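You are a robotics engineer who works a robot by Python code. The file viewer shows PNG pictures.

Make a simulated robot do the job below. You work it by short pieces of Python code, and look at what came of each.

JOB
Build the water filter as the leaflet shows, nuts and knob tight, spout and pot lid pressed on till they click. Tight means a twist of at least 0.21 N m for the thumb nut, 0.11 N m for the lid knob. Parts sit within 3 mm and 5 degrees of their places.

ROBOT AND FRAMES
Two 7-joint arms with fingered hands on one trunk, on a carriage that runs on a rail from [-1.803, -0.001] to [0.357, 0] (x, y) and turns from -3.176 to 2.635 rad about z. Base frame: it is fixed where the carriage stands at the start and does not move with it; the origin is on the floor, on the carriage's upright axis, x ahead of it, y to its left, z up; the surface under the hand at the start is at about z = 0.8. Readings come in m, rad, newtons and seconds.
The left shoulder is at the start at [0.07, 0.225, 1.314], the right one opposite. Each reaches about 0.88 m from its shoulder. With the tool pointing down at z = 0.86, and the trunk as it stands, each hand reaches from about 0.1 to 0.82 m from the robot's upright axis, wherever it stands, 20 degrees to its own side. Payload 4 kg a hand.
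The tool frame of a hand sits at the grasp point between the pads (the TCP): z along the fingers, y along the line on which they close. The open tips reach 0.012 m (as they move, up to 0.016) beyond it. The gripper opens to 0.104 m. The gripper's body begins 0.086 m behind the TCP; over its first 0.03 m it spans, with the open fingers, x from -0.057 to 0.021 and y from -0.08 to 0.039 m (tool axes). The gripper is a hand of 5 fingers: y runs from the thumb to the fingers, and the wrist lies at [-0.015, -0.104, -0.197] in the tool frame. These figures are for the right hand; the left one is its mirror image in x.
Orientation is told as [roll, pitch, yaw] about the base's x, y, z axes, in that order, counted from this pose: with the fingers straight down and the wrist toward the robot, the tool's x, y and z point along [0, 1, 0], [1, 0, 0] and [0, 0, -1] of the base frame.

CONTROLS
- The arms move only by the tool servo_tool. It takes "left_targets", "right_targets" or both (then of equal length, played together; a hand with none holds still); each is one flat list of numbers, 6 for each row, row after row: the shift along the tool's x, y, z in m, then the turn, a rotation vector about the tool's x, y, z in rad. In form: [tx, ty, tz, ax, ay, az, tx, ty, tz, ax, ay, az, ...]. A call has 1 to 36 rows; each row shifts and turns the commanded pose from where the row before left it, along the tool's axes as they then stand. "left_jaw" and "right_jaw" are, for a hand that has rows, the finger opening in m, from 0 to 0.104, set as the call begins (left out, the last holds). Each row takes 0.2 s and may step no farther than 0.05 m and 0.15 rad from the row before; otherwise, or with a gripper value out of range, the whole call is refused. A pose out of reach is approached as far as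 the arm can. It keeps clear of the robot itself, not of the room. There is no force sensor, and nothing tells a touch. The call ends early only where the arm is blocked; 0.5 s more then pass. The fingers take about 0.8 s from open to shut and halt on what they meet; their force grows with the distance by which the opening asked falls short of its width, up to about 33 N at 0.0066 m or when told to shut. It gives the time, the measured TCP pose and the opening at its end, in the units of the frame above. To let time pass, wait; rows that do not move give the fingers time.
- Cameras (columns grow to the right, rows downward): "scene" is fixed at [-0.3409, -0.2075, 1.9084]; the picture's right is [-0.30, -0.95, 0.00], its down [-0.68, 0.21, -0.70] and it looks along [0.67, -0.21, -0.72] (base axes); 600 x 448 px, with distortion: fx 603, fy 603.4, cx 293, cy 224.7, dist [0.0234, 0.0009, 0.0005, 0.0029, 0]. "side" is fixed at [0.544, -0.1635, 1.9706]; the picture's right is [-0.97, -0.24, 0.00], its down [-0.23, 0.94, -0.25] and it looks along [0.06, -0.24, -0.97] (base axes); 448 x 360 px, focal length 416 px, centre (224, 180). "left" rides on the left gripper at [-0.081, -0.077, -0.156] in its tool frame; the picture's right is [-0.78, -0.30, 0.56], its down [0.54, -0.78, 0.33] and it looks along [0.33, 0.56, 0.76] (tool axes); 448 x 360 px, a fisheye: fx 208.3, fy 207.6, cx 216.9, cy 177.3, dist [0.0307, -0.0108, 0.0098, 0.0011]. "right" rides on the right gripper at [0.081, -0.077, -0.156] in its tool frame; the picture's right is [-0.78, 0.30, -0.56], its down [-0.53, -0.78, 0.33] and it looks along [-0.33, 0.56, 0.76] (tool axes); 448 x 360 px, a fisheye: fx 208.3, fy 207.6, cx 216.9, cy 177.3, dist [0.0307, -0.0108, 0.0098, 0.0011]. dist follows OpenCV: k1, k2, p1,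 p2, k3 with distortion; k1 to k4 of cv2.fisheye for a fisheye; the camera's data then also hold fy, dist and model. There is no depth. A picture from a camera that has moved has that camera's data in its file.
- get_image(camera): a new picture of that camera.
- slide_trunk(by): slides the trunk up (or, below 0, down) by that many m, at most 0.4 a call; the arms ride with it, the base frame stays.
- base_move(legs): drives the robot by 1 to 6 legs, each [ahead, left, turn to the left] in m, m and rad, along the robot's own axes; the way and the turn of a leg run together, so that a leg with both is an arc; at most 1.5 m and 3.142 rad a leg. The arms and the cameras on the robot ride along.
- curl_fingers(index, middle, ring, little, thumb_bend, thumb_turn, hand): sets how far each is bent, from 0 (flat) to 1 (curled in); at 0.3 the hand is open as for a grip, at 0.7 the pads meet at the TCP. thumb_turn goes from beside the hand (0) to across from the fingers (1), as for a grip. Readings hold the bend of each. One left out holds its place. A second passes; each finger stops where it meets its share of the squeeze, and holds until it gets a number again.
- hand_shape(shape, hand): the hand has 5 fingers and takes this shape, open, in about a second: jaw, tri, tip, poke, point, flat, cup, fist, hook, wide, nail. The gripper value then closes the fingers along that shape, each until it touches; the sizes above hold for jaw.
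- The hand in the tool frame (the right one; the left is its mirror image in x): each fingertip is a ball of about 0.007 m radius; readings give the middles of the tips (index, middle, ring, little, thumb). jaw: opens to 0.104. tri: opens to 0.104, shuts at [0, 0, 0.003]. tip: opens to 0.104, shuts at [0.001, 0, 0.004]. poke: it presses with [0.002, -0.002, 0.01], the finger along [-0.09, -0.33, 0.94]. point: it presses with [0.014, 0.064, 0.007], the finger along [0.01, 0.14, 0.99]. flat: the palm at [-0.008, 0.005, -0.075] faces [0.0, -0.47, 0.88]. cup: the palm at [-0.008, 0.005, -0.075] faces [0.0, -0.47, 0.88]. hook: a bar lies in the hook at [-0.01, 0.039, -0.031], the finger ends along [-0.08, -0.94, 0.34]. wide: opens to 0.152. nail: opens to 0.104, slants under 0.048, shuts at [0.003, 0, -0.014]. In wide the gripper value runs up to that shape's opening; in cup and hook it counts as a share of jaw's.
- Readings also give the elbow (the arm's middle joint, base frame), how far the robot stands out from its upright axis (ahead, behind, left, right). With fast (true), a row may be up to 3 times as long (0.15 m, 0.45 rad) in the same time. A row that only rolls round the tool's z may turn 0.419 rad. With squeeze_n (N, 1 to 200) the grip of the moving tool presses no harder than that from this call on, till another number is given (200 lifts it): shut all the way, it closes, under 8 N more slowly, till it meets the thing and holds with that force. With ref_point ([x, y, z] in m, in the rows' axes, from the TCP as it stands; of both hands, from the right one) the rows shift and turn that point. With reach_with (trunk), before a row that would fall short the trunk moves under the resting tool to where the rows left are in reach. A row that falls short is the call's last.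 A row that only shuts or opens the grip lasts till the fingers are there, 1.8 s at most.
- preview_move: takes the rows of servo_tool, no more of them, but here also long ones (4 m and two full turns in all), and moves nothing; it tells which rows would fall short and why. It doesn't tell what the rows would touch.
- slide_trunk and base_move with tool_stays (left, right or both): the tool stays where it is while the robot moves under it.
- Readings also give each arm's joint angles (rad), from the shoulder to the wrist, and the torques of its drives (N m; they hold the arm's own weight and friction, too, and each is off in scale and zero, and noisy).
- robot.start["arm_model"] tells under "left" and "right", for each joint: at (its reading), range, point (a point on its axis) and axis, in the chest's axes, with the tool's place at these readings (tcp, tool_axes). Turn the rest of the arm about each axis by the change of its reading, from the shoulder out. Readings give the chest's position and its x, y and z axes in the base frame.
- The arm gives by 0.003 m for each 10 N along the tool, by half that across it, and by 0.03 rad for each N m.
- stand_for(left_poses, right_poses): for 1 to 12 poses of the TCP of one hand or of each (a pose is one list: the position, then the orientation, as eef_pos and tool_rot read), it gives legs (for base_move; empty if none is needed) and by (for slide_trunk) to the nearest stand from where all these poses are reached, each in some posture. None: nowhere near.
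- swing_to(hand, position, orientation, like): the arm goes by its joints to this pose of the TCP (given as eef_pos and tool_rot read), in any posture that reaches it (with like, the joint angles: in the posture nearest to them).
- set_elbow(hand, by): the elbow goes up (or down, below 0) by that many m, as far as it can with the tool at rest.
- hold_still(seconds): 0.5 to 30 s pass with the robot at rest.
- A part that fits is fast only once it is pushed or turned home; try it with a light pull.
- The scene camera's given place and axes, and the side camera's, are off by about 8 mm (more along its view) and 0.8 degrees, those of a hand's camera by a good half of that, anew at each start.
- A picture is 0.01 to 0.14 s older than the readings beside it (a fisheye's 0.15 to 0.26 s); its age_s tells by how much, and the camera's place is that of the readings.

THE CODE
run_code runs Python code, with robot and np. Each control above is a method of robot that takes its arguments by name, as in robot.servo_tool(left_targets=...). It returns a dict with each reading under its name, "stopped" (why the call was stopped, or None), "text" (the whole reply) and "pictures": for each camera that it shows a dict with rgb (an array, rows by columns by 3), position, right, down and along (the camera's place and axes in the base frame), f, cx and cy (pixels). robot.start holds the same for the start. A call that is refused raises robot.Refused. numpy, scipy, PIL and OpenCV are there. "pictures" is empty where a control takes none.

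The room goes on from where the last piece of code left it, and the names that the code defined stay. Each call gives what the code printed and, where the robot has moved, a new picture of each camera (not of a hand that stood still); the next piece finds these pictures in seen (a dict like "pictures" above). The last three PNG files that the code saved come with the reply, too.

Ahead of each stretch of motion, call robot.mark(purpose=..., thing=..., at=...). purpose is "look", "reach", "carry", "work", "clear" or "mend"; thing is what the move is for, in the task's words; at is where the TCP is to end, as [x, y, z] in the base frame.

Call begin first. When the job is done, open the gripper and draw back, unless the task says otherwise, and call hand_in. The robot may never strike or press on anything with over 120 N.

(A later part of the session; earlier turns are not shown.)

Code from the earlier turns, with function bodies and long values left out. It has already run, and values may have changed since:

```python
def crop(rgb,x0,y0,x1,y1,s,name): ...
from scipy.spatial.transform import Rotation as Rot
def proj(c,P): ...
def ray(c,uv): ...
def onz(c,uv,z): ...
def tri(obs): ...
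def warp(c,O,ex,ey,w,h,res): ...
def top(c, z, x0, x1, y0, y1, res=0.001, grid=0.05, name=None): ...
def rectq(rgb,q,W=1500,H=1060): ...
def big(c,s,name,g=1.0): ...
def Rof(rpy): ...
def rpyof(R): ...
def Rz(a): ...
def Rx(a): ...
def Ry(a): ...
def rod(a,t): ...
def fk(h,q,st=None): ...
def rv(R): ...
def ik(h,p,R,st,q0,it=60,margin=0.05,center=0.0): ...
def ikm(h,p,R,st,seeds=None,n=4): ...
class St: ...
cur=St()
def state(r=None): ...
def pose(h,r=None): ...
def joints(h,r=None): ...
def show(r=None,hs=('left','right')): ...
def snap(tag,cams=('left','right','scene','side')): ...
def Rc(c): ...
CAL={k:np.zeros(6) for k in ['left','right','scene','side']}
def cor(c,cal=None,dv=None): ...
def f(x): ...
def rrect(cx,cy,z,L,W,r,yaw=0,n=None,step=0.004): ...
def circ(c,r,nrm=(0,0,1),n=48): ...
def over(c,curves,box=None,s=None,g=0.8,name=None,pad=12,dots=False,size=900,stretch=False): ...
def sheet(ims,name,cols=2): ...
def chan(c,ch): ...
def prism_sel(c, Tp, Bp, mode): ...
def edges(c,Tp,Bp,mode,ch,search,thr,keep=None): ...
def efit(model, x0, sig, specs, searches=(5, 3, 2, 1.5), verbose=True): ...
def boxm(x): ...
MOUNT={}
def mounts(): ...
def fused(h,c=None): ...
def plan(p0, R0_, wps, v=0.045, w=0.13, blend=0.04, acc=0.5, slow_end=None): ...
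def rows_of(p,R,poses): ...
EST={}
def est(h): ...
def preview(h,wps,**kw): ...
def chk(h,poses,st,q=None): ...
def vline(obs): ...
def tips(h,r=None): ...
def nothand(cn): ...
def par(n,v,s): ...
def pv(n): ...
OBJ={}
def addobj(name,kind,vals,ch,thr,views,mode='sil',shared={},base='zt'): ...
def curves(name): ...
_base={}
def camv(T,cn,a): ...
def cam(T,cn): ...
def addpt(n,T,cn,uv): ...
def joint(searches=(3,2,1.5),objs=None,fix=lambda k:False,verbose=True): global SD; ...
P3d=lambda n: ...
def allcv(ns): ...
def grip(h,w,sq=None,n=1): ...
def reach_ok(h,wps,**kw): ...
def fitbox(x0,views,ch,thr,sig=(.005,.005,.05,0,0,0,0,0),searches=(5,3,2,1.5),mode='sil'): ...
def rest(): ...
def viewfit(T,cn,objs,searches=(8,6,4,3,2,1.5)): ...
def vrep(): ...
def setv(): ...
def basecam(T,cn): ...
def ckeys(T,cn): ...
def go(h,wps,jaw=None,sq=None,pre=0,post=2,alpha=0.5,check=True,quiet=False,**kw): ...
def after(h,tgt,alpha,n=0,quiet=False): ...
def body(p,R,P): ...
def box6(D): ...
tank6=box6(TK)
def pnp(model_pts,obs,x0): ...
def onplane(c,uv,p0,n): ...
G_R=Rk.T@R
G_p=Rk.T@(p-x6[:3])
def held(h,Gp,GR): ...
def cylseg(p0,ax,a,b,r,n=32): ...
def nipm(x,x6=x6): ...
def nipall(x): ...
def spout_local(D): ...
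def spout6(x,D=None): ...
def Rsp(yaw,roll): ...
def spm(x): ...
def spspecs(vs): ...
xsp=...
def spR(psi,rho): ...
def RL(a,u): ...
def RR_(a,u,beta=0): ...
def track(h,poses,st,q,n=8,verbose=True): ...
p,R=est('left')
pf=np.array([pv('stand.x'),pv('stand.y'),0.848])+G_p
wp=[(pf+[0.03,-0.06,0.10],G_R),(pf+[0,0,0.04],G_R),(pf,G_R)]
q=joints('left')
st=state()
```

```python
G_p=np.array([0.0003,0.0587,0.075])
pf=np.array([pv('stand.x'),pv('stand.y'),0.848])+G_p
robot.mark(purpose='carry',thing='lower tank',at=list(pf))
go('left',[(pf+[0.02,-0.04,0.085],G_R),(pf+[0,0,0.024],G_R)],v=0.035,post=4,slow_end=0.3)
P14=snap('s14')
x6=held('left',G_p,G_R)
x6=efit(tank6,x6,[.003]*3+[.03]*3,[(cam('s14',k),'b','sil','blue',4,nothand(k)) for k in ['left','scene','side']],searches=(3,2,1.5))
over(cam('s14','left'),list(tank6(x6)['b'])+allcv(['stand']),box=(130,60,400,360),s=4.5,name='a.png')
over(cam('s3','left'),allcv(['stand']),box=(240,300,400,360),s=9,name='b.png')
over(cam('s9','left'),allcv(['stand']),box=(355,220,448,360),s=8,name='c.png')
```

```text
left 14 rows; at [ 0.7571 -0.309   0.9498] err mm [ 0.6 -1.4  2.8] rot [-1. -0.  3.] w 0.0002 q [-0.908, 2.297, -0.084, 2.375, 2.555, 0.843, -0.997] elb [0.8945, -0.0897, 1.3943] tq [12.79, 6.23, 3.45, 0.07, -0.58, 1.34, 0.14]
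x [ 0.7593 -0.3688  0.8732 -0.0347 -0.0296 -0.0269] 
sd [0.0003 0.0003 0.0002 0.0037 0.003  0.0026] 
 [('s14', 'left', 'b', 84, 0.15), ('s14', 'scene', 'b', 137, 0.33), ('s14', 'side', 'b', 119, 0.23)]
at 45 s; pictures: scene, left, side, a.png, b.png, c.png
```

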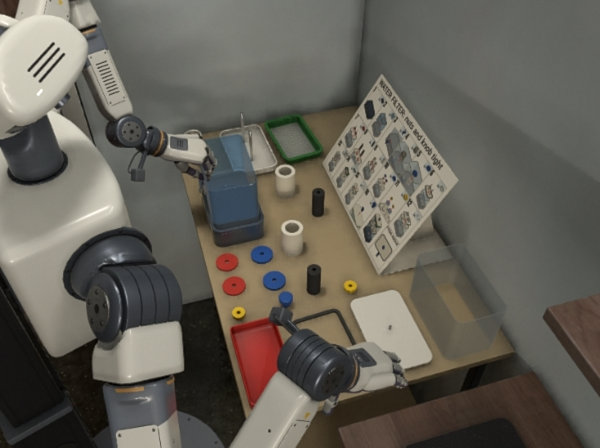

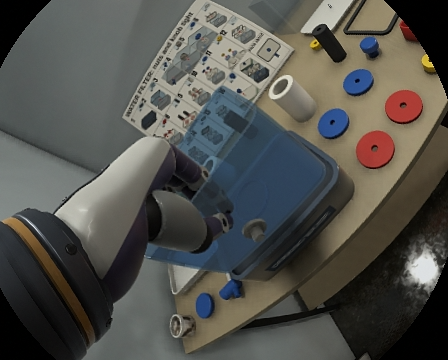

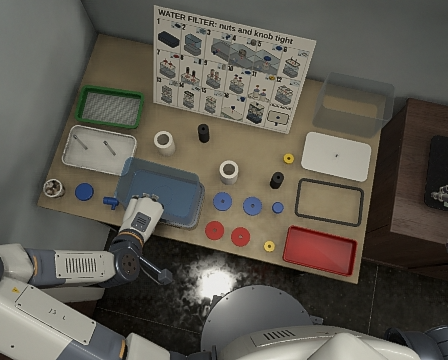

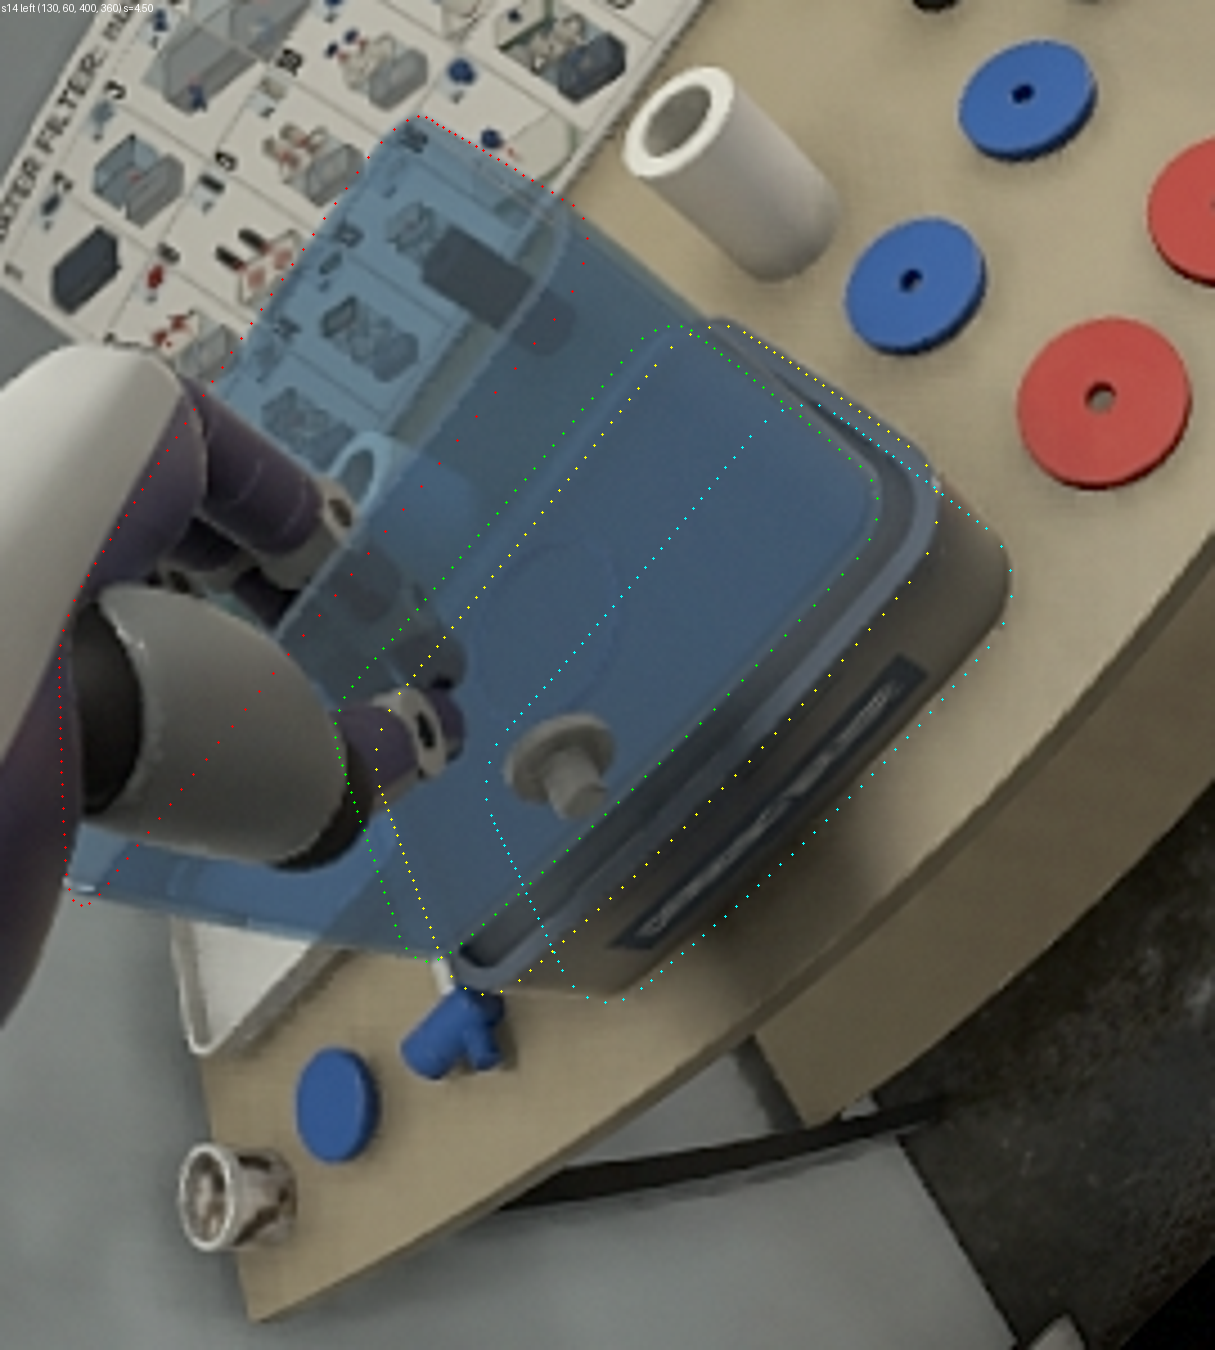

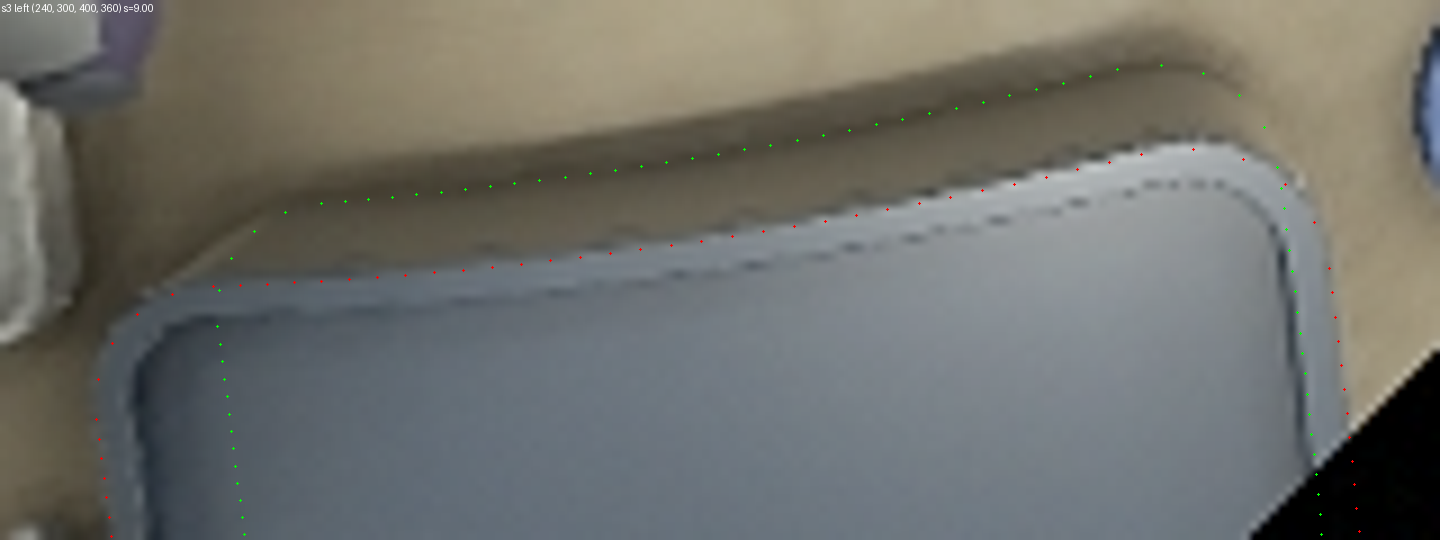

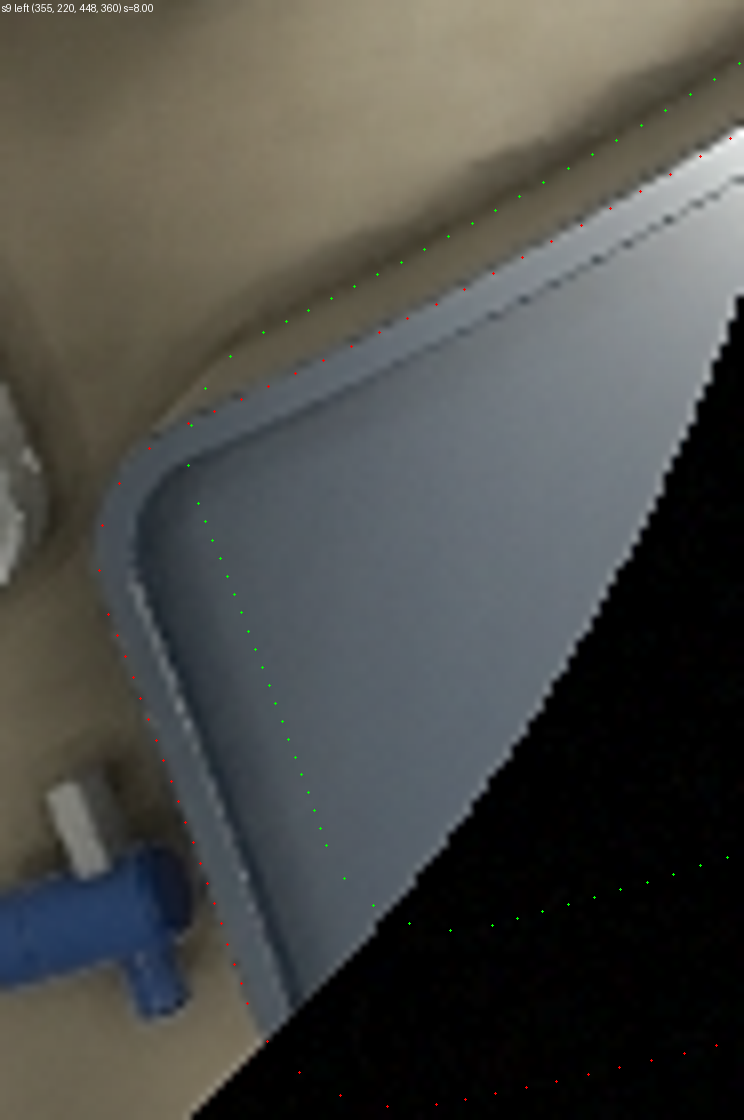

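```python
NP=[0,0.0313,0.0042,0.0127,0.0159,0.0055]
def tankfull(x):
    d=tank6(x); d.update(nipm(NP,x)); return d
for n in ['R1','R2','B1','B2','S2','PL','C2','N2']: OBJ[n]['views'].append(('s14','left'))
for n in ['S1','C1','S2']: OBJ[n]['views'].append(('s12','left'))
for n in ['R1','R2','B1','B2','N2','C2','S2','red','lid','C1']: OBJ[n]['views'].append(('s13','right'))
ckeys('s13','right'); setv(); joint(searches=(3,2,1.5),verbose=False); vrep(); print(CAL,pv('zt'),[pv(k) for k in OBJ['stand']['keys']])
cl=cam('s14','left')
x6=efit(tankfull,held('left',G_p,G_R),[.003]*3+[.04]*3,[(cl,'b','sil','blue',4,lambda P,q:nothand('left')(P,q)),(cl,'b','topnear',(1,0.5,-0.3),3,nothand('left')),(cl,'f','sil',(1,0,0),6),(cl,'n','sil',(1,0,0),6),(cam('s14','side'),'b','topfar','blue',6),(cam('s14','scene'),'b','topfar','blue',6)],searches=(5,3,2,1.5))
M=tankfull(x6)
inner=rrect(pv('stand.x'),pv('stand.y'),0.856,0.195,0.119,0.019)
over(cl,list(M['b'])+list(M['f'])+[inner],box=(130,60,400,360),s=4.5,name='a.png')
sheet([over(cam('s14',k),list(M['b'])+[inner],size=700) for k in ['scene','side']],'b.png')
sheet([over(cam(*k),[inner],size=750) for k in [('s3','scene'),('s0','side'),('s1','left'),('s3','left')]],'c.png')
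```

```text
s0 left [-0.2 -0.2 -0.2] [ 0.5  0.6 -0.8]
s0 right [-0.3  0.4 -0.4] [ 0.   0.4 -0.6]
s1 left [ 0.7 -0.4 -0.8] [-0.3 -0.7 -1.1]
s1 right [ 0.1 -0.3  0.4] [-0.4  0.4 -0.3]
s2 left [-1.9 -1.2  3. ] [ 4.7  0.4 17.2]
s3 left [ 0.6 -0.4 -0.1] [-0.7 -1.1  0.2]
s4 left [-0.9  2.   0.7] [-0.6  4.3  1. ]
s5 left [ 0.5 -1.5  1. ] [-0.6 -0.1  1.7]
s6 left [ 0.1 -0.6 -0.2] [-3.7 -1.4  1.4]
s8 left [ 5.  -3.6 -0.1] [-2.4 -2.2  5. ]
s9 left [-0.3  0.1 -0.4] [0.1 0.9 1.2]
s10 left [-0.4 -0.3  0.7] [-0.4 -0.4  0.1]
s12 left [-0.2  0.1  0.4] [0.2 0.9 0.3]
s13 right [-0.3 -0.1  0. ] [-0.2 -0.4  0.9]
s14 left [ 0.3  1.1 -0.3] [ 0.7  0.2 -0.4]
{'left': array([-0.0016,  0.0014,  0.0015,  0.0012, -0.0005, -0.0013]), 'right': array([ 0.0011, -0.0009,  0.0028,  0.0023,  0.0066, -0.0065]), 'scene': array([-0.0063, -0.0009, -0.007 , -0.012 , -0.0057, -0.0025]), 'side': array([-0.    ,  0.0004, -0.0039,  0.0083,  0.0083,  0.0048])} 0.8022395530290658 [np.float64(0.7541593746850228), np.float64(-0.3663968507262916), np.float64(0.002041365165830697), np.float64(0.05679153579173891), np.float64(0.2050879350021889), np.float64(0.128311043952008), np.float64(0.025681790803139388), np.float64(0.8013315643643915)]
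x [ 0.7573 -0.3649  0.873   0.0031 -0.0145 -0.0287] 
sd [0.0003 0.0002 0.0002 0.0023 0.0026 0.0029] 
 [('s14', 'left', 'b', 84, 0.27), ('s14', 'left', 'b', 14, 0.16), ('s14', 'left', 'f', 20, 0.22), ('s14', 'left', 'n', 23, 0.24), ('s14', 'side', 'b', 61, 0.21), ('s14', 'scene', 'b', 55, 0.13)]
at 45 s; pictures: a.png, b.png, c.png
```

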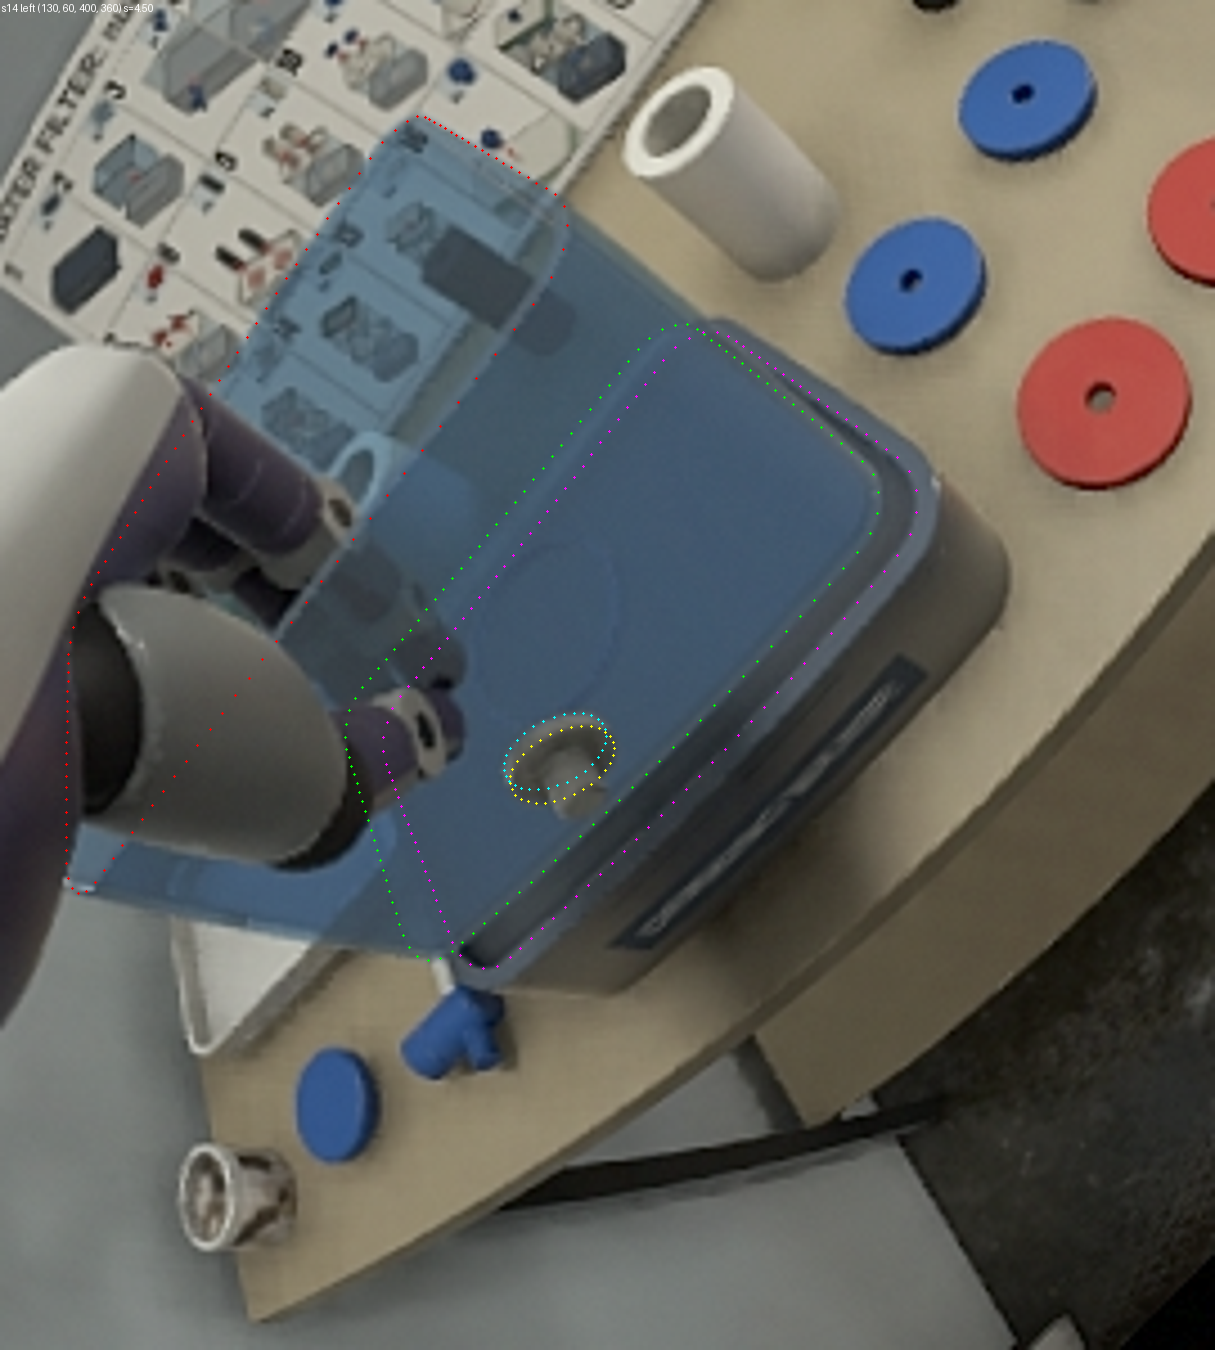

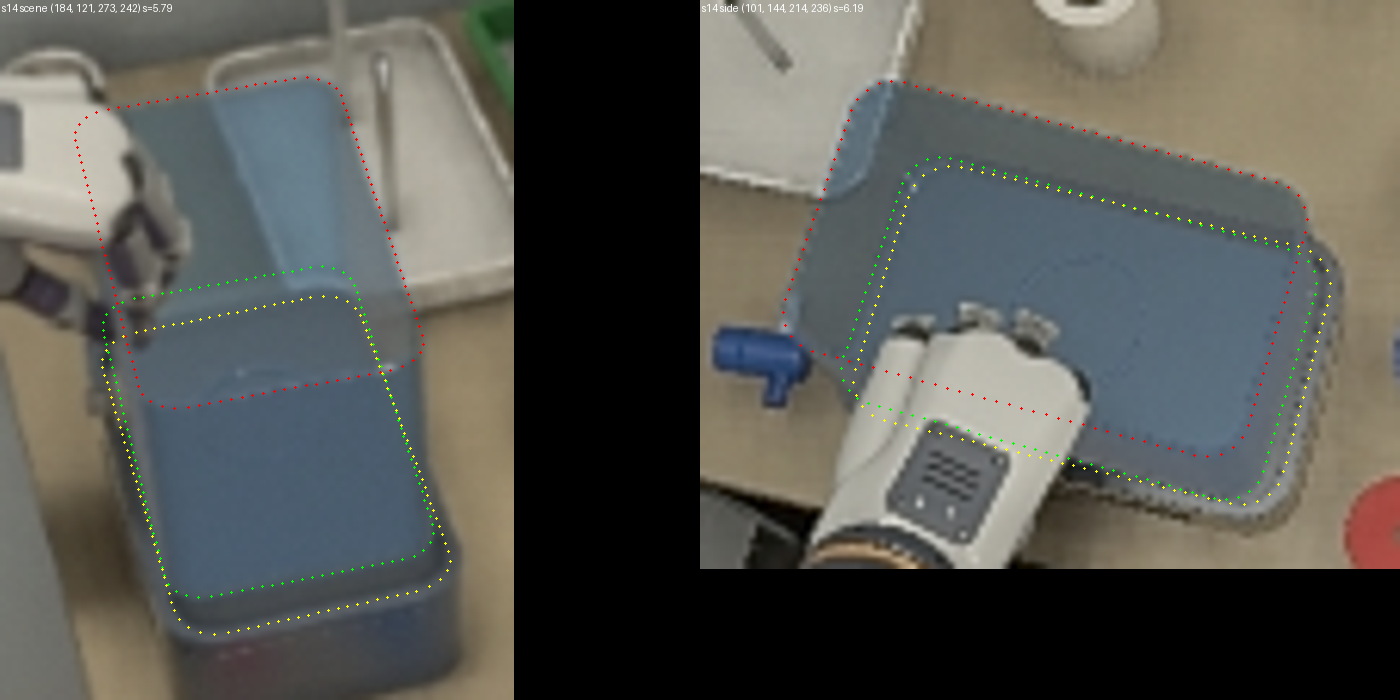

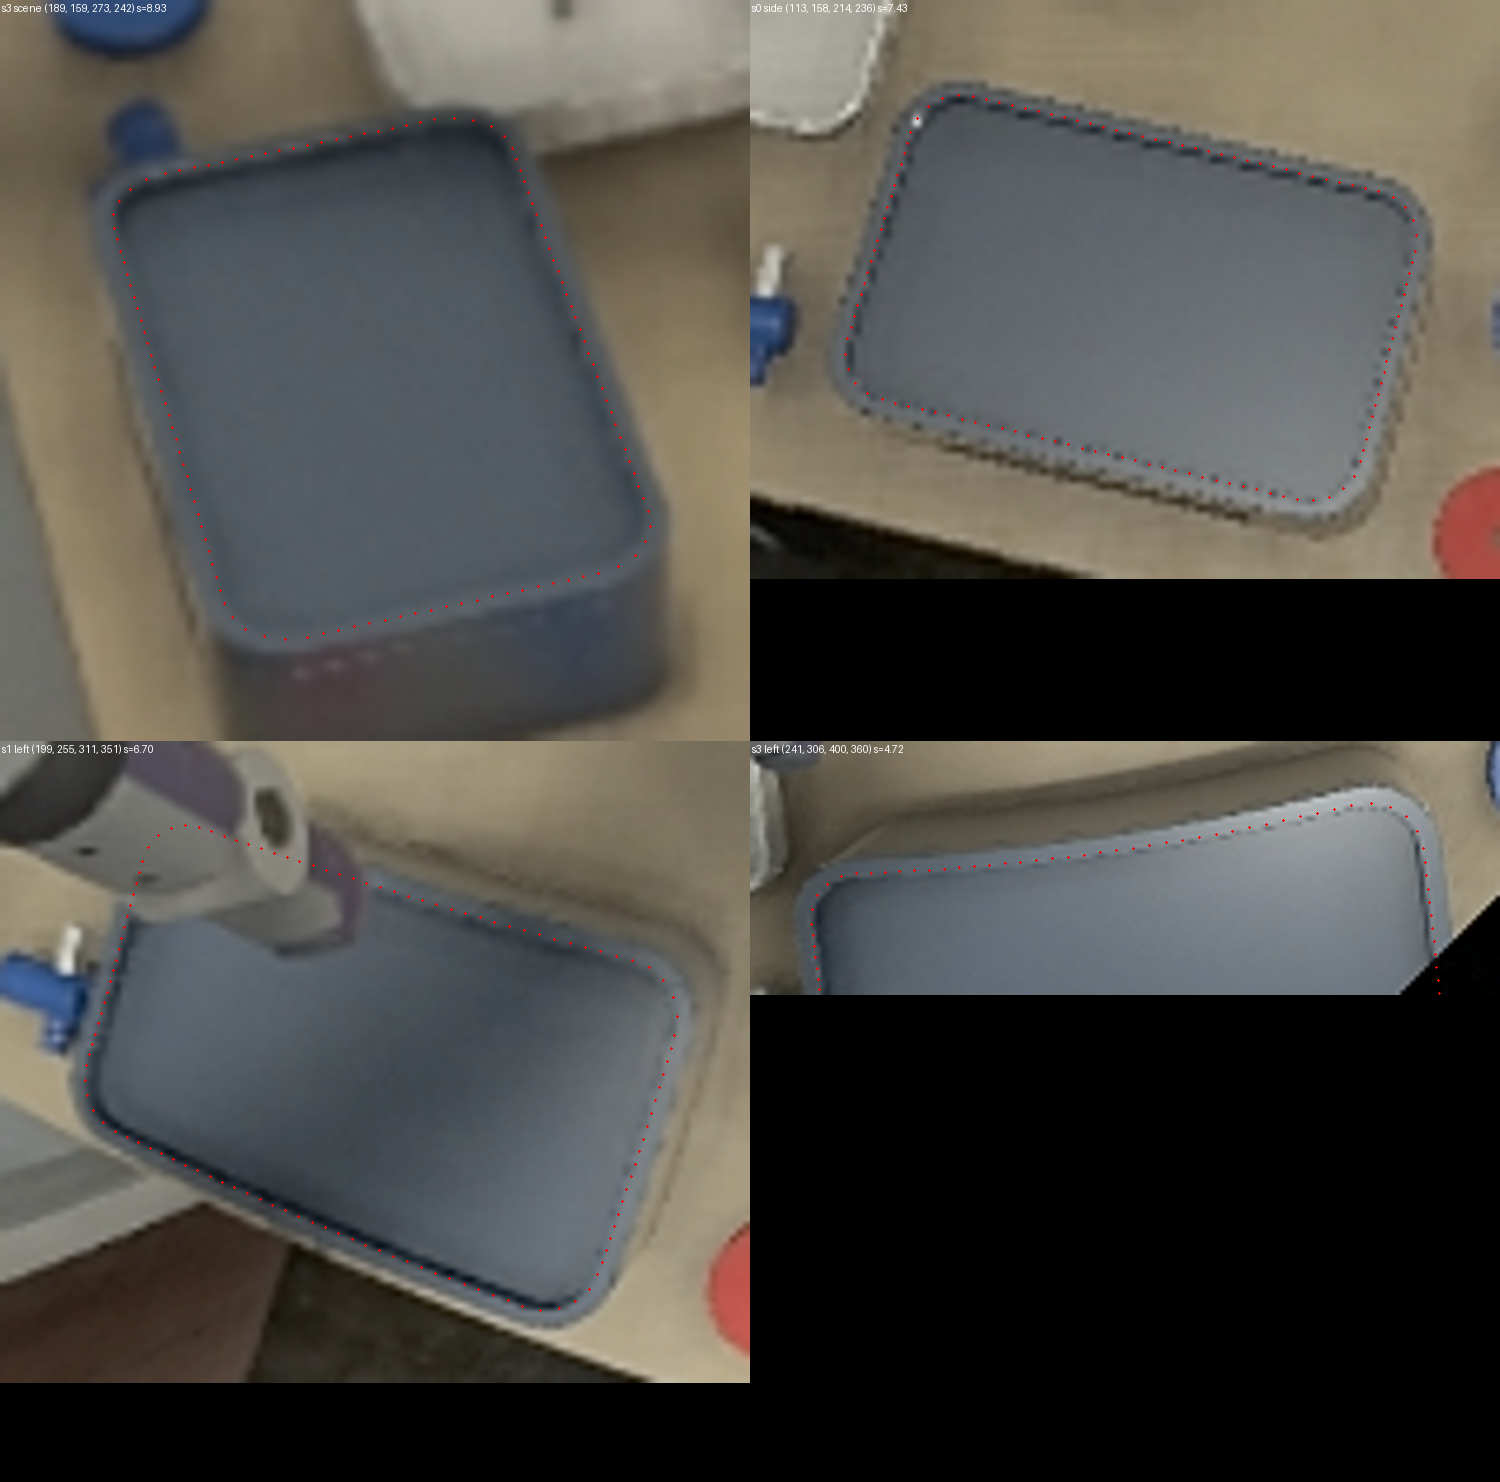

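```python
def retarget(h,x_now,p_new,R_new):
    # hand pose that takes the held part from pose x_now to (p_new,R_new)
    p,R=est(h); Rk=Rot.from_rotvec(x_now[3:6]).as_matrix(); D=R_new@Rk.T
    return np.array(p_new)+D@(p-x_now[:3]),D@R
SC=np.array([0.7542,-0.3662])
w1=retarget('left',x6,[*SC,0.863],np.eye(3)); w2=retarget('left',x6,[*SC,0.8505],np.eye(3))
go('left',[w1,w2],v=0.007,blend=0.002,post=3,alpha=0)
print(cur.r['left_fingertips'])
P15=snap('s15')
def fittank(T,x0,hand='left',se=(4,3,2,1.5)):
    cl=cam(T,hand)
    return efit(tankfull,x0,[.003]*3+[.03]*3,[(cl,'b','topfar','blue',4,nothand(hand)),(cl,'b','topnear',(1,0.5,-0.3),3,nothand(hand)),(cl,'f','sil',(1,0,0),6),(cl,'n','sil',(1,0,0),6),(cam(T,'side'),'b','topfar','blue',6),(cam(T,'scene'),'b','topfar','blue',6)],searches=se)
x6=fittank('s15',np.r_[SC,0.851,0,0,0]); M=tankfull(x6)
over(cam('s15','left'),list(M['b'])+list(M['f']),box=(130,60,400,360),s=4.5,name='a.png')
```

```text
left 8 rows; at [ 0.7536 -0.3081  0.9266] err mm [0.4 1.2 0.9] rot [ 0. -2. -3.] w 0.0002 q [-1.038, 2.286, -0.012, 2.34, 2.557, 0.904, -1.0] elb [0.9, -0.0991, 1.3711] tq [11.67, 3.93, 2.53, 0.83, -0.37, 0.97, 0.16]
[[-0.0072, 0.0047, 0.0039], [0.0103, 0.004, 0.0032], [0.0272, 0.003, -0.0011], [0.0416, 0.0031, -0.0121], [-0.0006, -0.0066, 0.0019]]
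x [ 0.7542 -0.3656  0.8513 -0.0094 -0.0028  0.0011] 
sd [0.0003 0.0003 0.0002 0.0022 0.0027 0.0032] 
 [('s15', 'left', 'b', 34, 0.07), ('s15', 'left', 'b', 14, 0.11), ('s15', 'left', 'f', 21, 0.15), ('s15', 'left', 'n', 26, 0.44), ('s15', 'side', 'b', 59, 0.07), ('s15', 'scene', 'b', 55, 0.14)]
at 47 s; pictures: scene, left, side, a.png
```

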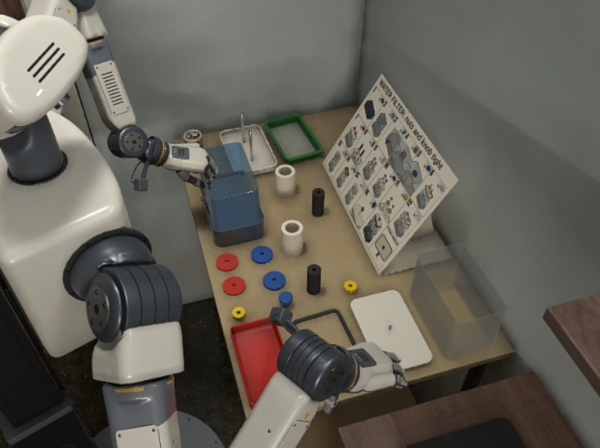

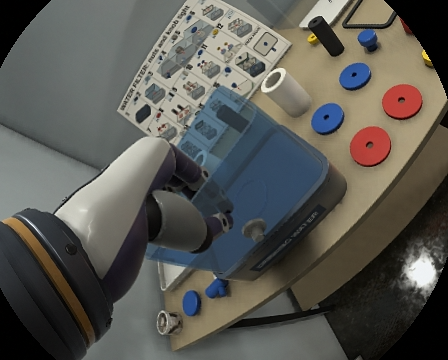

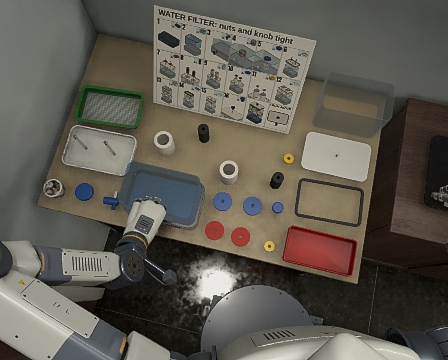

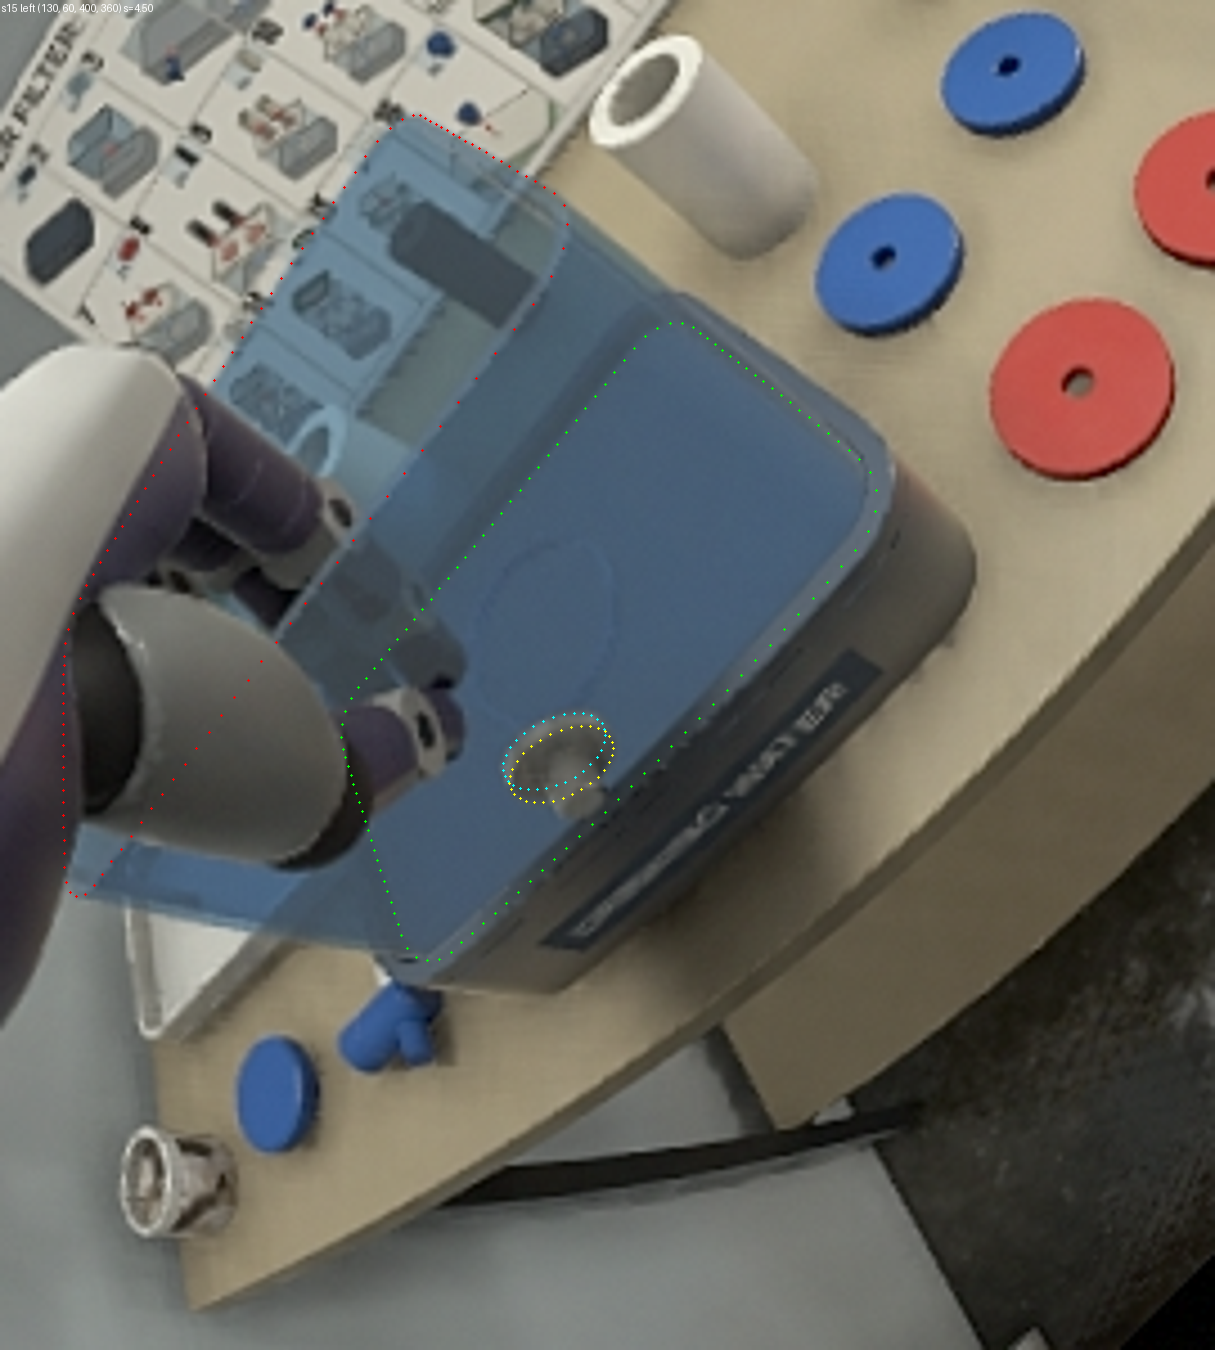

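```python
p,R=est('left')
robot.mark(purpose='clear',thing='lower tank',at=list(p+[0,0.02,0.08]))
grip('left',0.04)
go('left',[(p+[0,0.003,0.045],R),(p+[0.01,0.01,0.085],R)],post=0,v=0.04)
robot.mark(purpose='reach',thing='spout',at=[0.918,-0.329,0.811])
cur.r=robot.base_move(legs=[[0,0,0.49]]); show(); EST.clear()
P16=snap('s16')
st=state(); q=joints('left')
a0,u0=spR(0.12,0)
def swingsim(h,tgt,seed,st=None):
    st=st or state(); q=joints(h); q2,e,er,pts=ik(h,np.array(tgt[0]),tgt[1],st,seed,center=0.05); print('q2',np.round(q2,2),e,er)
    for t in np.linspace(0,1,7):
        pp,RR,pts,_=fk(h,q+(q2-q)*t,st); print('  tcp',np.round(pp,3),'z',np.round(RR[:,2],2),'elbow',np.round(pts[3],2),'wrist',np.round(pts[5],2),'cam',np.round(pp+RR@MOUNT[h][0],2))
    return q2
qs_=swingsim('left',((0.925,-0.30,0.96),RL(a0,u0)),[0.8,0.55,-0.9,1.5,1,-1,-0.1])
```

```text
left grip w 0.0413 tips [[-0.0064, 0.028, 0.0043], [0.011, 0.0282, 0.0038], [0.0266, 0.0273, 0.0], [0.0427, 0.029, -0.0122], [0.0004, -0.0276, 0.0026]] bend [0.54, 0.54, 0.55, 0.55, 0.55, 1.0] pos [0.7532, -0.3079, 0.9258] None
left 4 rows; at [ 0.7633 -0.2982  1.0115] err mm [0.1 1.1 0.7] rot [-3. -1. -2.] w 0.0416 q [-0.56, 2.328, -0.272, 2.485, 2.585, 0.721, -0.944] elb [0.8733, -0.0427, 1.4596] tq [8.93, 7.41, 3.03, -0.35, -0.19, 0.96, 0.16]
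t 51.7 stopped None base [0.3533, 0.0007, -0.75] chest z 1.2743
  left [0.8563, -0.073, 1.0125] [0.248, -0.246, -1.314] w 0.0416 jaw q [-0.564, 2.328, -0.271, 2.485, 2.587, 0.723, -0.944] elb [0.8336, 0.2045, 1.4614] tq [9.33, 8.45, 2.72, -0.9, -0.2, 0.98, 0.19]
  right [0.3252, -0.5111, 1.0318] [0.002, 0.001, -0.748] w 0.1035 jaw q [-0.534, 0.719, 0.822, 2.51, 1.016, -1.541, 0.208] elb [0.0103, -0.3067, 1.0537] tq [-0.47, 7.06, 5.35, 2.96, -0.11, 0.91, 0.13]
q2 [ 0.87  0.67 -0.87  1.56  1.07 -1.11 -0.06] 2.0855709479886168e-06 2.790321516536909e-05
  tcp [ 0.853 -0.072  1.011] z [ 0.3  -0.17 -0.94] elbow [0.83 0.21 1.46] wrist [0.78 0.06 1.17] cam [0.71 0.   1.12]
  tcp [ 0.891 -0.081  1.03 ] z [ 0.22 -0.33 -0.92] elbow [0.81 0.3  1.41] wrist [0.84 0.08 1.17] cam [0.76 0.01 1.13]
  tcp [ 0.915 -0.087  1.024] z [ 0.14 -0.41 -0.9 ] elbow [0.8  0.35 1.33] wrist [0.88 0.09 1.16] cam [0.8  0.02 1.13]
  tcp [ 0.929 -0.108  0.996] z [ 0.05 -0.41 -0.91] elbow [0.8  0.35 1.24] wrist [0.91 0.07 1.13] cam [0.83 0.01 1.11]
  tcp [ 0.933 -0.155  0.962] z [-0.03 -0.33 -0.94] elbow [0.82 0.3  1.16] wrist [0.94 0.01 1.11] cam [ 0.85 -0.04  1.09]
  tcp [ 0.931 -0.223  0.945] z [-0.06 -0.19 -0.98] elbow [0.84 0.22 1.11] wrist [ 0.94 -0.08  1.12] cam [ 0.85 -0.13  1.09]
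  tcp [ 0.925 -0.3    0.96 ] z [ 0. -0. -1.] elbow [0.85 0.11 1.11] wrist [ 0.93 -0.19  1.16] cam [ 0.84 -0.23  1.12]
at 52 s; pictures: scene, right, left, side
```

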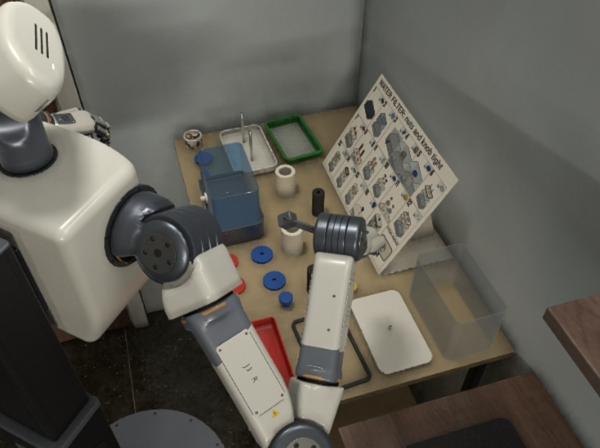

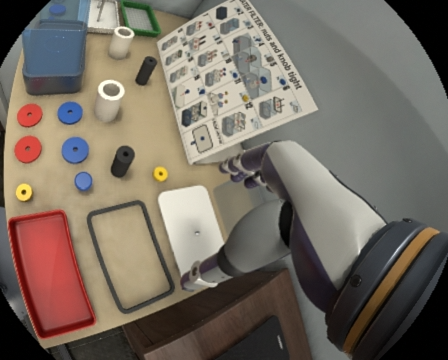

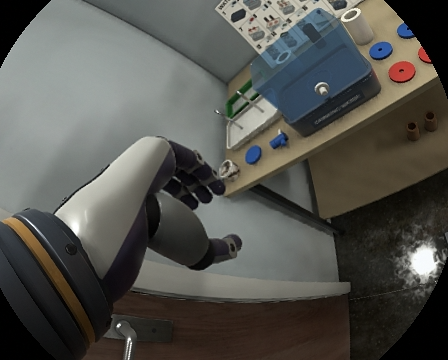

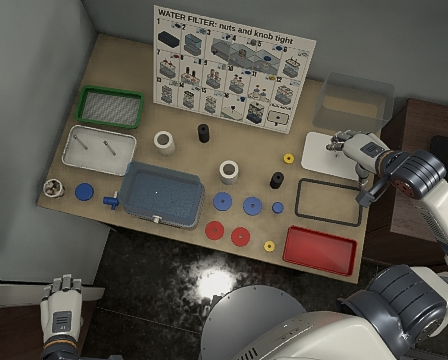

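```python
cur.r=robot.hand_shape(shape='tip',hand='left'); print(cur.r['left_fingertips'],cur.r['left_bend'],cur.r['left_gripper_width'])
def swing(h,p,R,like):
    cur.r=robot.swing_to(hand=h,position=[float(a) for a in p],orientation=[float(a) for a in rpyof(R)],like=[float(a) for a in like]); EST[h]=(np.array(p,float),R); after(h,EST[h],0.0)
swing('left',(0.925,-0.30,0.96),RL(a0,u0),qs_)
```

```text
[[-0.0001, 0.0568, 0.0025], [0.009, -0.0041, -0.0439], [0.0246, -0.0071, -0.0536], [0.0366, -0.0089, -0.0586], [-0.0003, -0.0592, 0.0021]] [0.32, 0.91, 0.93, 0.94, 0.34, 0.98] 0.0908
left 0 rows; at [ 0.9249 -0.2994  0.9598] err mm [-0.1  0.6 -0.2] rot [ 5. -1.  0.] w 0.09 q [0.869, 0.668, -0.859, 1.569, 1.061, -1.126, -0.056] elb [0.8565, 0.1127, 1.1041] tq [17.24, 3.79, 5.84, 2.44, 0.26, 0.76, 0.14]
at 58 s; pictures: scene, left, side
```

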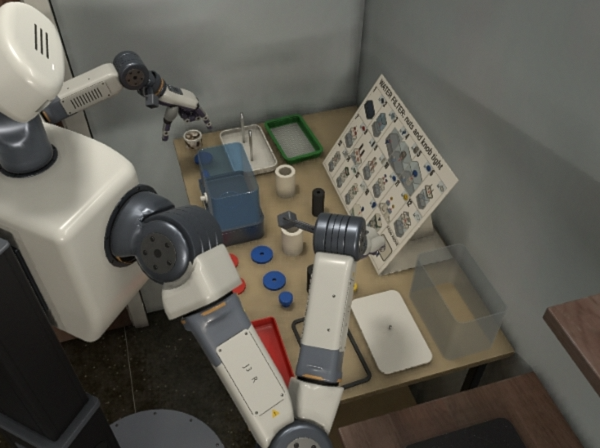

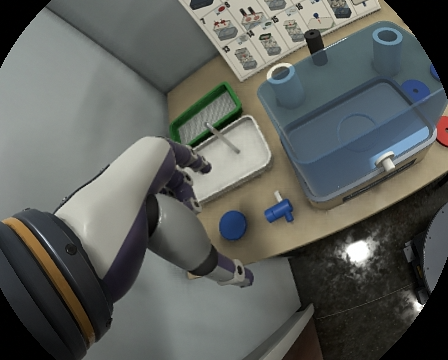

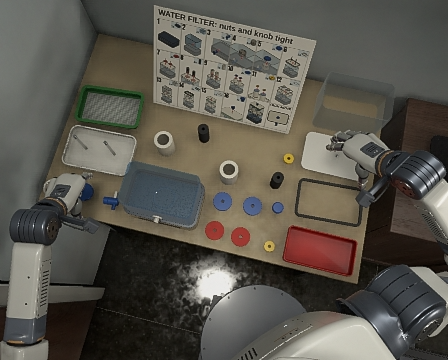

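```python
P17=snap('s17'); mounts(); _base.clear()
for n in ['PL']: OBJ[n]['views']+=[('s17','left'),('s16','left'),('s15','left')]
for n in ['R1','R2','B1','B2','S2']: OBJ[n]['views']+=[('s15','left'),('s16','left')]
for n in ['R1','R2','B1','B2','N1','N2','C2','S2','red','lid','C1','S1']: OBJ[n]['views'].append(('s16','right'))
par('tank3.z0',0.85,0.004)
addobj('tank3','box',[0.7542,-0.3656,0,0,0,0,0],'blue',4,[('s17','scene'),('s17','side'),('s17','left'),('s16','left'),('s16','right')],shared={k:'tank.'+k for k in ['h','L','W','r']},base='tank3.z0',mode='topfar')
for T in ['s15','s16','s17']: ckeys(T,'left')
ckeys('s16','right'); setv(); joint(searches=(3,2,1.5)); vrep()
vs=[('s9','left'),('s0','side'),('s1','left'),('s17','left'),('s15','left'),('s14','left')]
def spspecs(vs): return [(cam(T,k),p_,'sil',ch,th) for T,k in vs for p_,ch,th in [('b',(-1,-0.3,0.8),10),('n',(-1,-0.3,0.8),10),('l','white',6)]]
xsp=efit(spm,xsp,[.005,.005,.002,.1,.05,.003,.001,.003,.001,.003,.003,.001,.004,.003],spspecs(vs),searches=(3,2,1.5))
sheet([over(cam(T,k),[a for v in spm(xsp).values() for a in v],size=500,pad=5) for T,k in vs],'b.png',cols=3)
over(cam('s17','left'),allcv(['tank3','PL']),box=(150,0,448,300),s=4.5,name='a.png')
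```

```text
left [-0.0015  0.0014  0.0013  0.0006 -0.0008 -0.0023] [0.0005 0.0004 0.0005 0.0007 0.0008 0.0007]
right [ 0.0013 -0.0011  0.003   0.0026  0.0068 -0.0086] [0.0006 0.0005 0.0007 0.0009 0.0009 0.0009]
scene [-0.0061 -0.0006 -0.0054 -0.0117 -0.0058 -0.0033] [0.0014 0.0015 0.0013 0.0009 0.001  0.0009]
side [ 0.0018  0.0024 -0.0026  0.01    0.007   0.004 ] [0.0017 0.0016 0.001  0.0013 0.0014 0.0008]
TL [ 0.8759 -0.8038  1.0647]
BL [ 0.8766 -0.6538  0.8053]
BR [ 0.4561 -0.6504  0.8067]
TR [ 0.4556 -0.8013  1.0655]
rod1 [ 1.0256 -0.464   0.9121]
rod2 [ 0.9381 -0.467   0.9144]
T1 [ 1.1151 -0.2707  0.7969]
R1 [ 0.6011 -0.3182  0.0016  0.0266  0.8032] sd [0.3 0.4 0.2 0.1 0.6]
R2 [ 0.526  -0.3181  0.0016  0.0266  0.8032] sd [0.3 0.4 0.2 0.1 0.6]
B1 [ 0.5988 -0.4044  0.0039  0.0264  0.8032] sd [0.3 0.4 0.2 0.1 0.6]
B2 [ 0.5127 -0.4116  0.0039  0.0264  0.8032] sd [0.4 0.4 0.2 0.1 0.6]
N1 [ 0.443  -0.3102  0.0039  0.0142  0.8098] sd [0.4 0.4 0.7 0.1 0.8]
N2 [ 0.4406 -0.5731  0.0039  0.0142  0.8098] sd [0.4 0.5 0.7 0.1 0.8]
S1 [ 0.7991 -0.5231  0.0681  0.0256  0.8062] sd [0.4 0.4 0.3 0.  0.7]
S2 [ 0.5996 -0.4818  0.0681  0.0256  0.8062] sd [0.3 0.4 0.3 0.  0.7]
C1 [ 0.6983 -0.5804  0.0704  0.016   0.8032] sd [0.4 0.4 0.3 0.1 0.6]
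C2 [ 0.463  -0.4915  0.0704  0.016   0.8032] sd [0.4 0.4 0.3 0.1 0.6]
PL [ 0.9895 -0.3372  0.0042  0.0252  0.8095] sd [0.5 0.5 0.4 0.1 0.7]
stand [ 0.7537 -0.3664  0.0029  0.0567  0.2048  0.1282  0.0255  0.8017] sd [0.4 0.4 1.9 0.6 0.4 0.3 0.6 0.7]
tank [ 1.006  -0.7593  0.1675  0.1084  0.1896  0.1145  0.0173  0.8006] sd [0.6 0.6 2.  0.4 0.3 0.3 0.4 0.7]
sieve [ 0.9963 -0.6138  0.0008  0.0084  0.192   0.1176  0.018   0.817 ] sd [0.5 0.5 1.5 0.5 0.5 0.2 0.4 0.7]
red [ 0.3054 -0.33   -0.0009  0.0218  0.1899  0.0999  0.0104  0.8086] sd [0.4 0.4 1.6 1.2 0.4 0.2 0.5 1.1]
lid [ 0.3056 -0.613  -0.0002  0.0021  0.1942  0.1184  0.0189  0.8106] sd [0.4 0.5 2.1 0.9 0.4 0.5 0.6 0.9]
tank2 [ 1.0053 -0.761   0.1726  0.1084  0.1896  0.1145  0.0173  0.8006] sd [0.5 0.6 2.8 0.4 0.3 0.3 0.4 0.7]
tank3 [ 0.7535 -0.3655  0.0022  0.1084  0.1896  0.1145  0.0173  0.8503] sd [0.4 0.4 2.4 0.4 0.3 0.3 0.4 0.7]
median res 0.09482280879101479 bad [(('S2', 's0', 'right'), 15, 1.13), (('C1', 's0', 'left'), 20, 0.56), (('T1', 's0', 'right'), 2, 0.75), (('tip', 'tool', 'left'), 2, 0.6)]
s0 left [-0.2 -0.3 -0.3] [ 0.5  0.9 -0.8]
s0 right [-0.3  0.2 -0.6] [ 0.3  0.4 -1. ]
s1 left [ 0.8 -0.3 -1. ] [-0.3 -1.  -1.2]
s1 right [ 0.3 -0.3  0.3] [-0.3 -0.2 -0.7]
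s2 left [-1.8 -1.2  3. ] [ 4.5  0.5 17. ]
s3 left [ 0.7 -0.4 -0.1] [-0.8 -1.1 -0. ]
s4 left [-1.1  2.2  0.7] [-0.4  4.   0.1]
s5 left [ 0.4 -1.4  1. ] [-0.1 -0.3  0.8]
s6 left [ 0.  -0.5 -0.2] [-3.1 -1.8  0.8]
s8 left [ 4.9 -3.6  0.1] [-2.3 -2.2  5. ]
s9 left [-0.4  0.1 -0.3] [0.1 0.9 1.1]
s10 left [-0.5 -0.2  0.7] [-0.1 -0.4 -0.2]
s12 left [-0.3  0.1  0.5] [0.1 0.9 0.1]
s13 right [ 0.  -0.3  0. ] [-0.4 -1.   0.6]
s14 left [ 0.1  0.7 -0.2] [ 0.6  0.1 -0.8]
s15 left [-0.4  0.4 -0.2] [ 0.3  0.5 -0. ]
s16 left [ 0.7  0.7 -0.2] [ 0.4 -0.2  1.2]
s16 right [-0.4  0.   0.3] [-0.5  1.3  1.1]
s17 left [-0.  -0.4  0.2] [-0.5  0.4  0.3]
x [ 0.9262 -0.3269  0.8117  0.1252  0.0138  0.0396  0.0101  0.0292  0.0053  0.0237  0.0284  0.0051  0.0027  0.0286] 
sd [0.0003 0.0003 0.0003 0.0123 0.0175 0.0004 0.0002 0.0004 0.0002 0.0003 0.0004 0.0006 0.0012 0.0004] 
 [('s9', 'left', 'b', 35, 0.17), ('s9', 'left', 'n', 15, 0.18), ('s9', 'left', 'l', 36, 0.1), ('s0', 'side', 'b', 45, 0.11), ('s0', 'side', 'n', 16, 0.1), ('s0', 'side', 'l', 38, 0.42), ('s1', 'left', 'b', 44, 0.24), ('s1', 'left', 'n', 17, 0.27), ('s1', 'left', 'l', 38, 0.12), ('s17', 'left', 'b', 44, 0.25), ('s17', 'left', 'n', 15, 0.17), ('s17', 'left', 'l', 32, 1.04), ('s15', 'left', 'b', 34, 0.25), ('s15', 'left', 'n', 13, 0.11), ('s15', 'left', 'l', 19, 1.85), ('s14', 'left', 'b', 36, 0.23), ('s14', 'left', 'n', 13, 0.09), ('s14', 'left', 'l', 33, 0.8)]
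at 61 s; pictures: b.png, a.png
```

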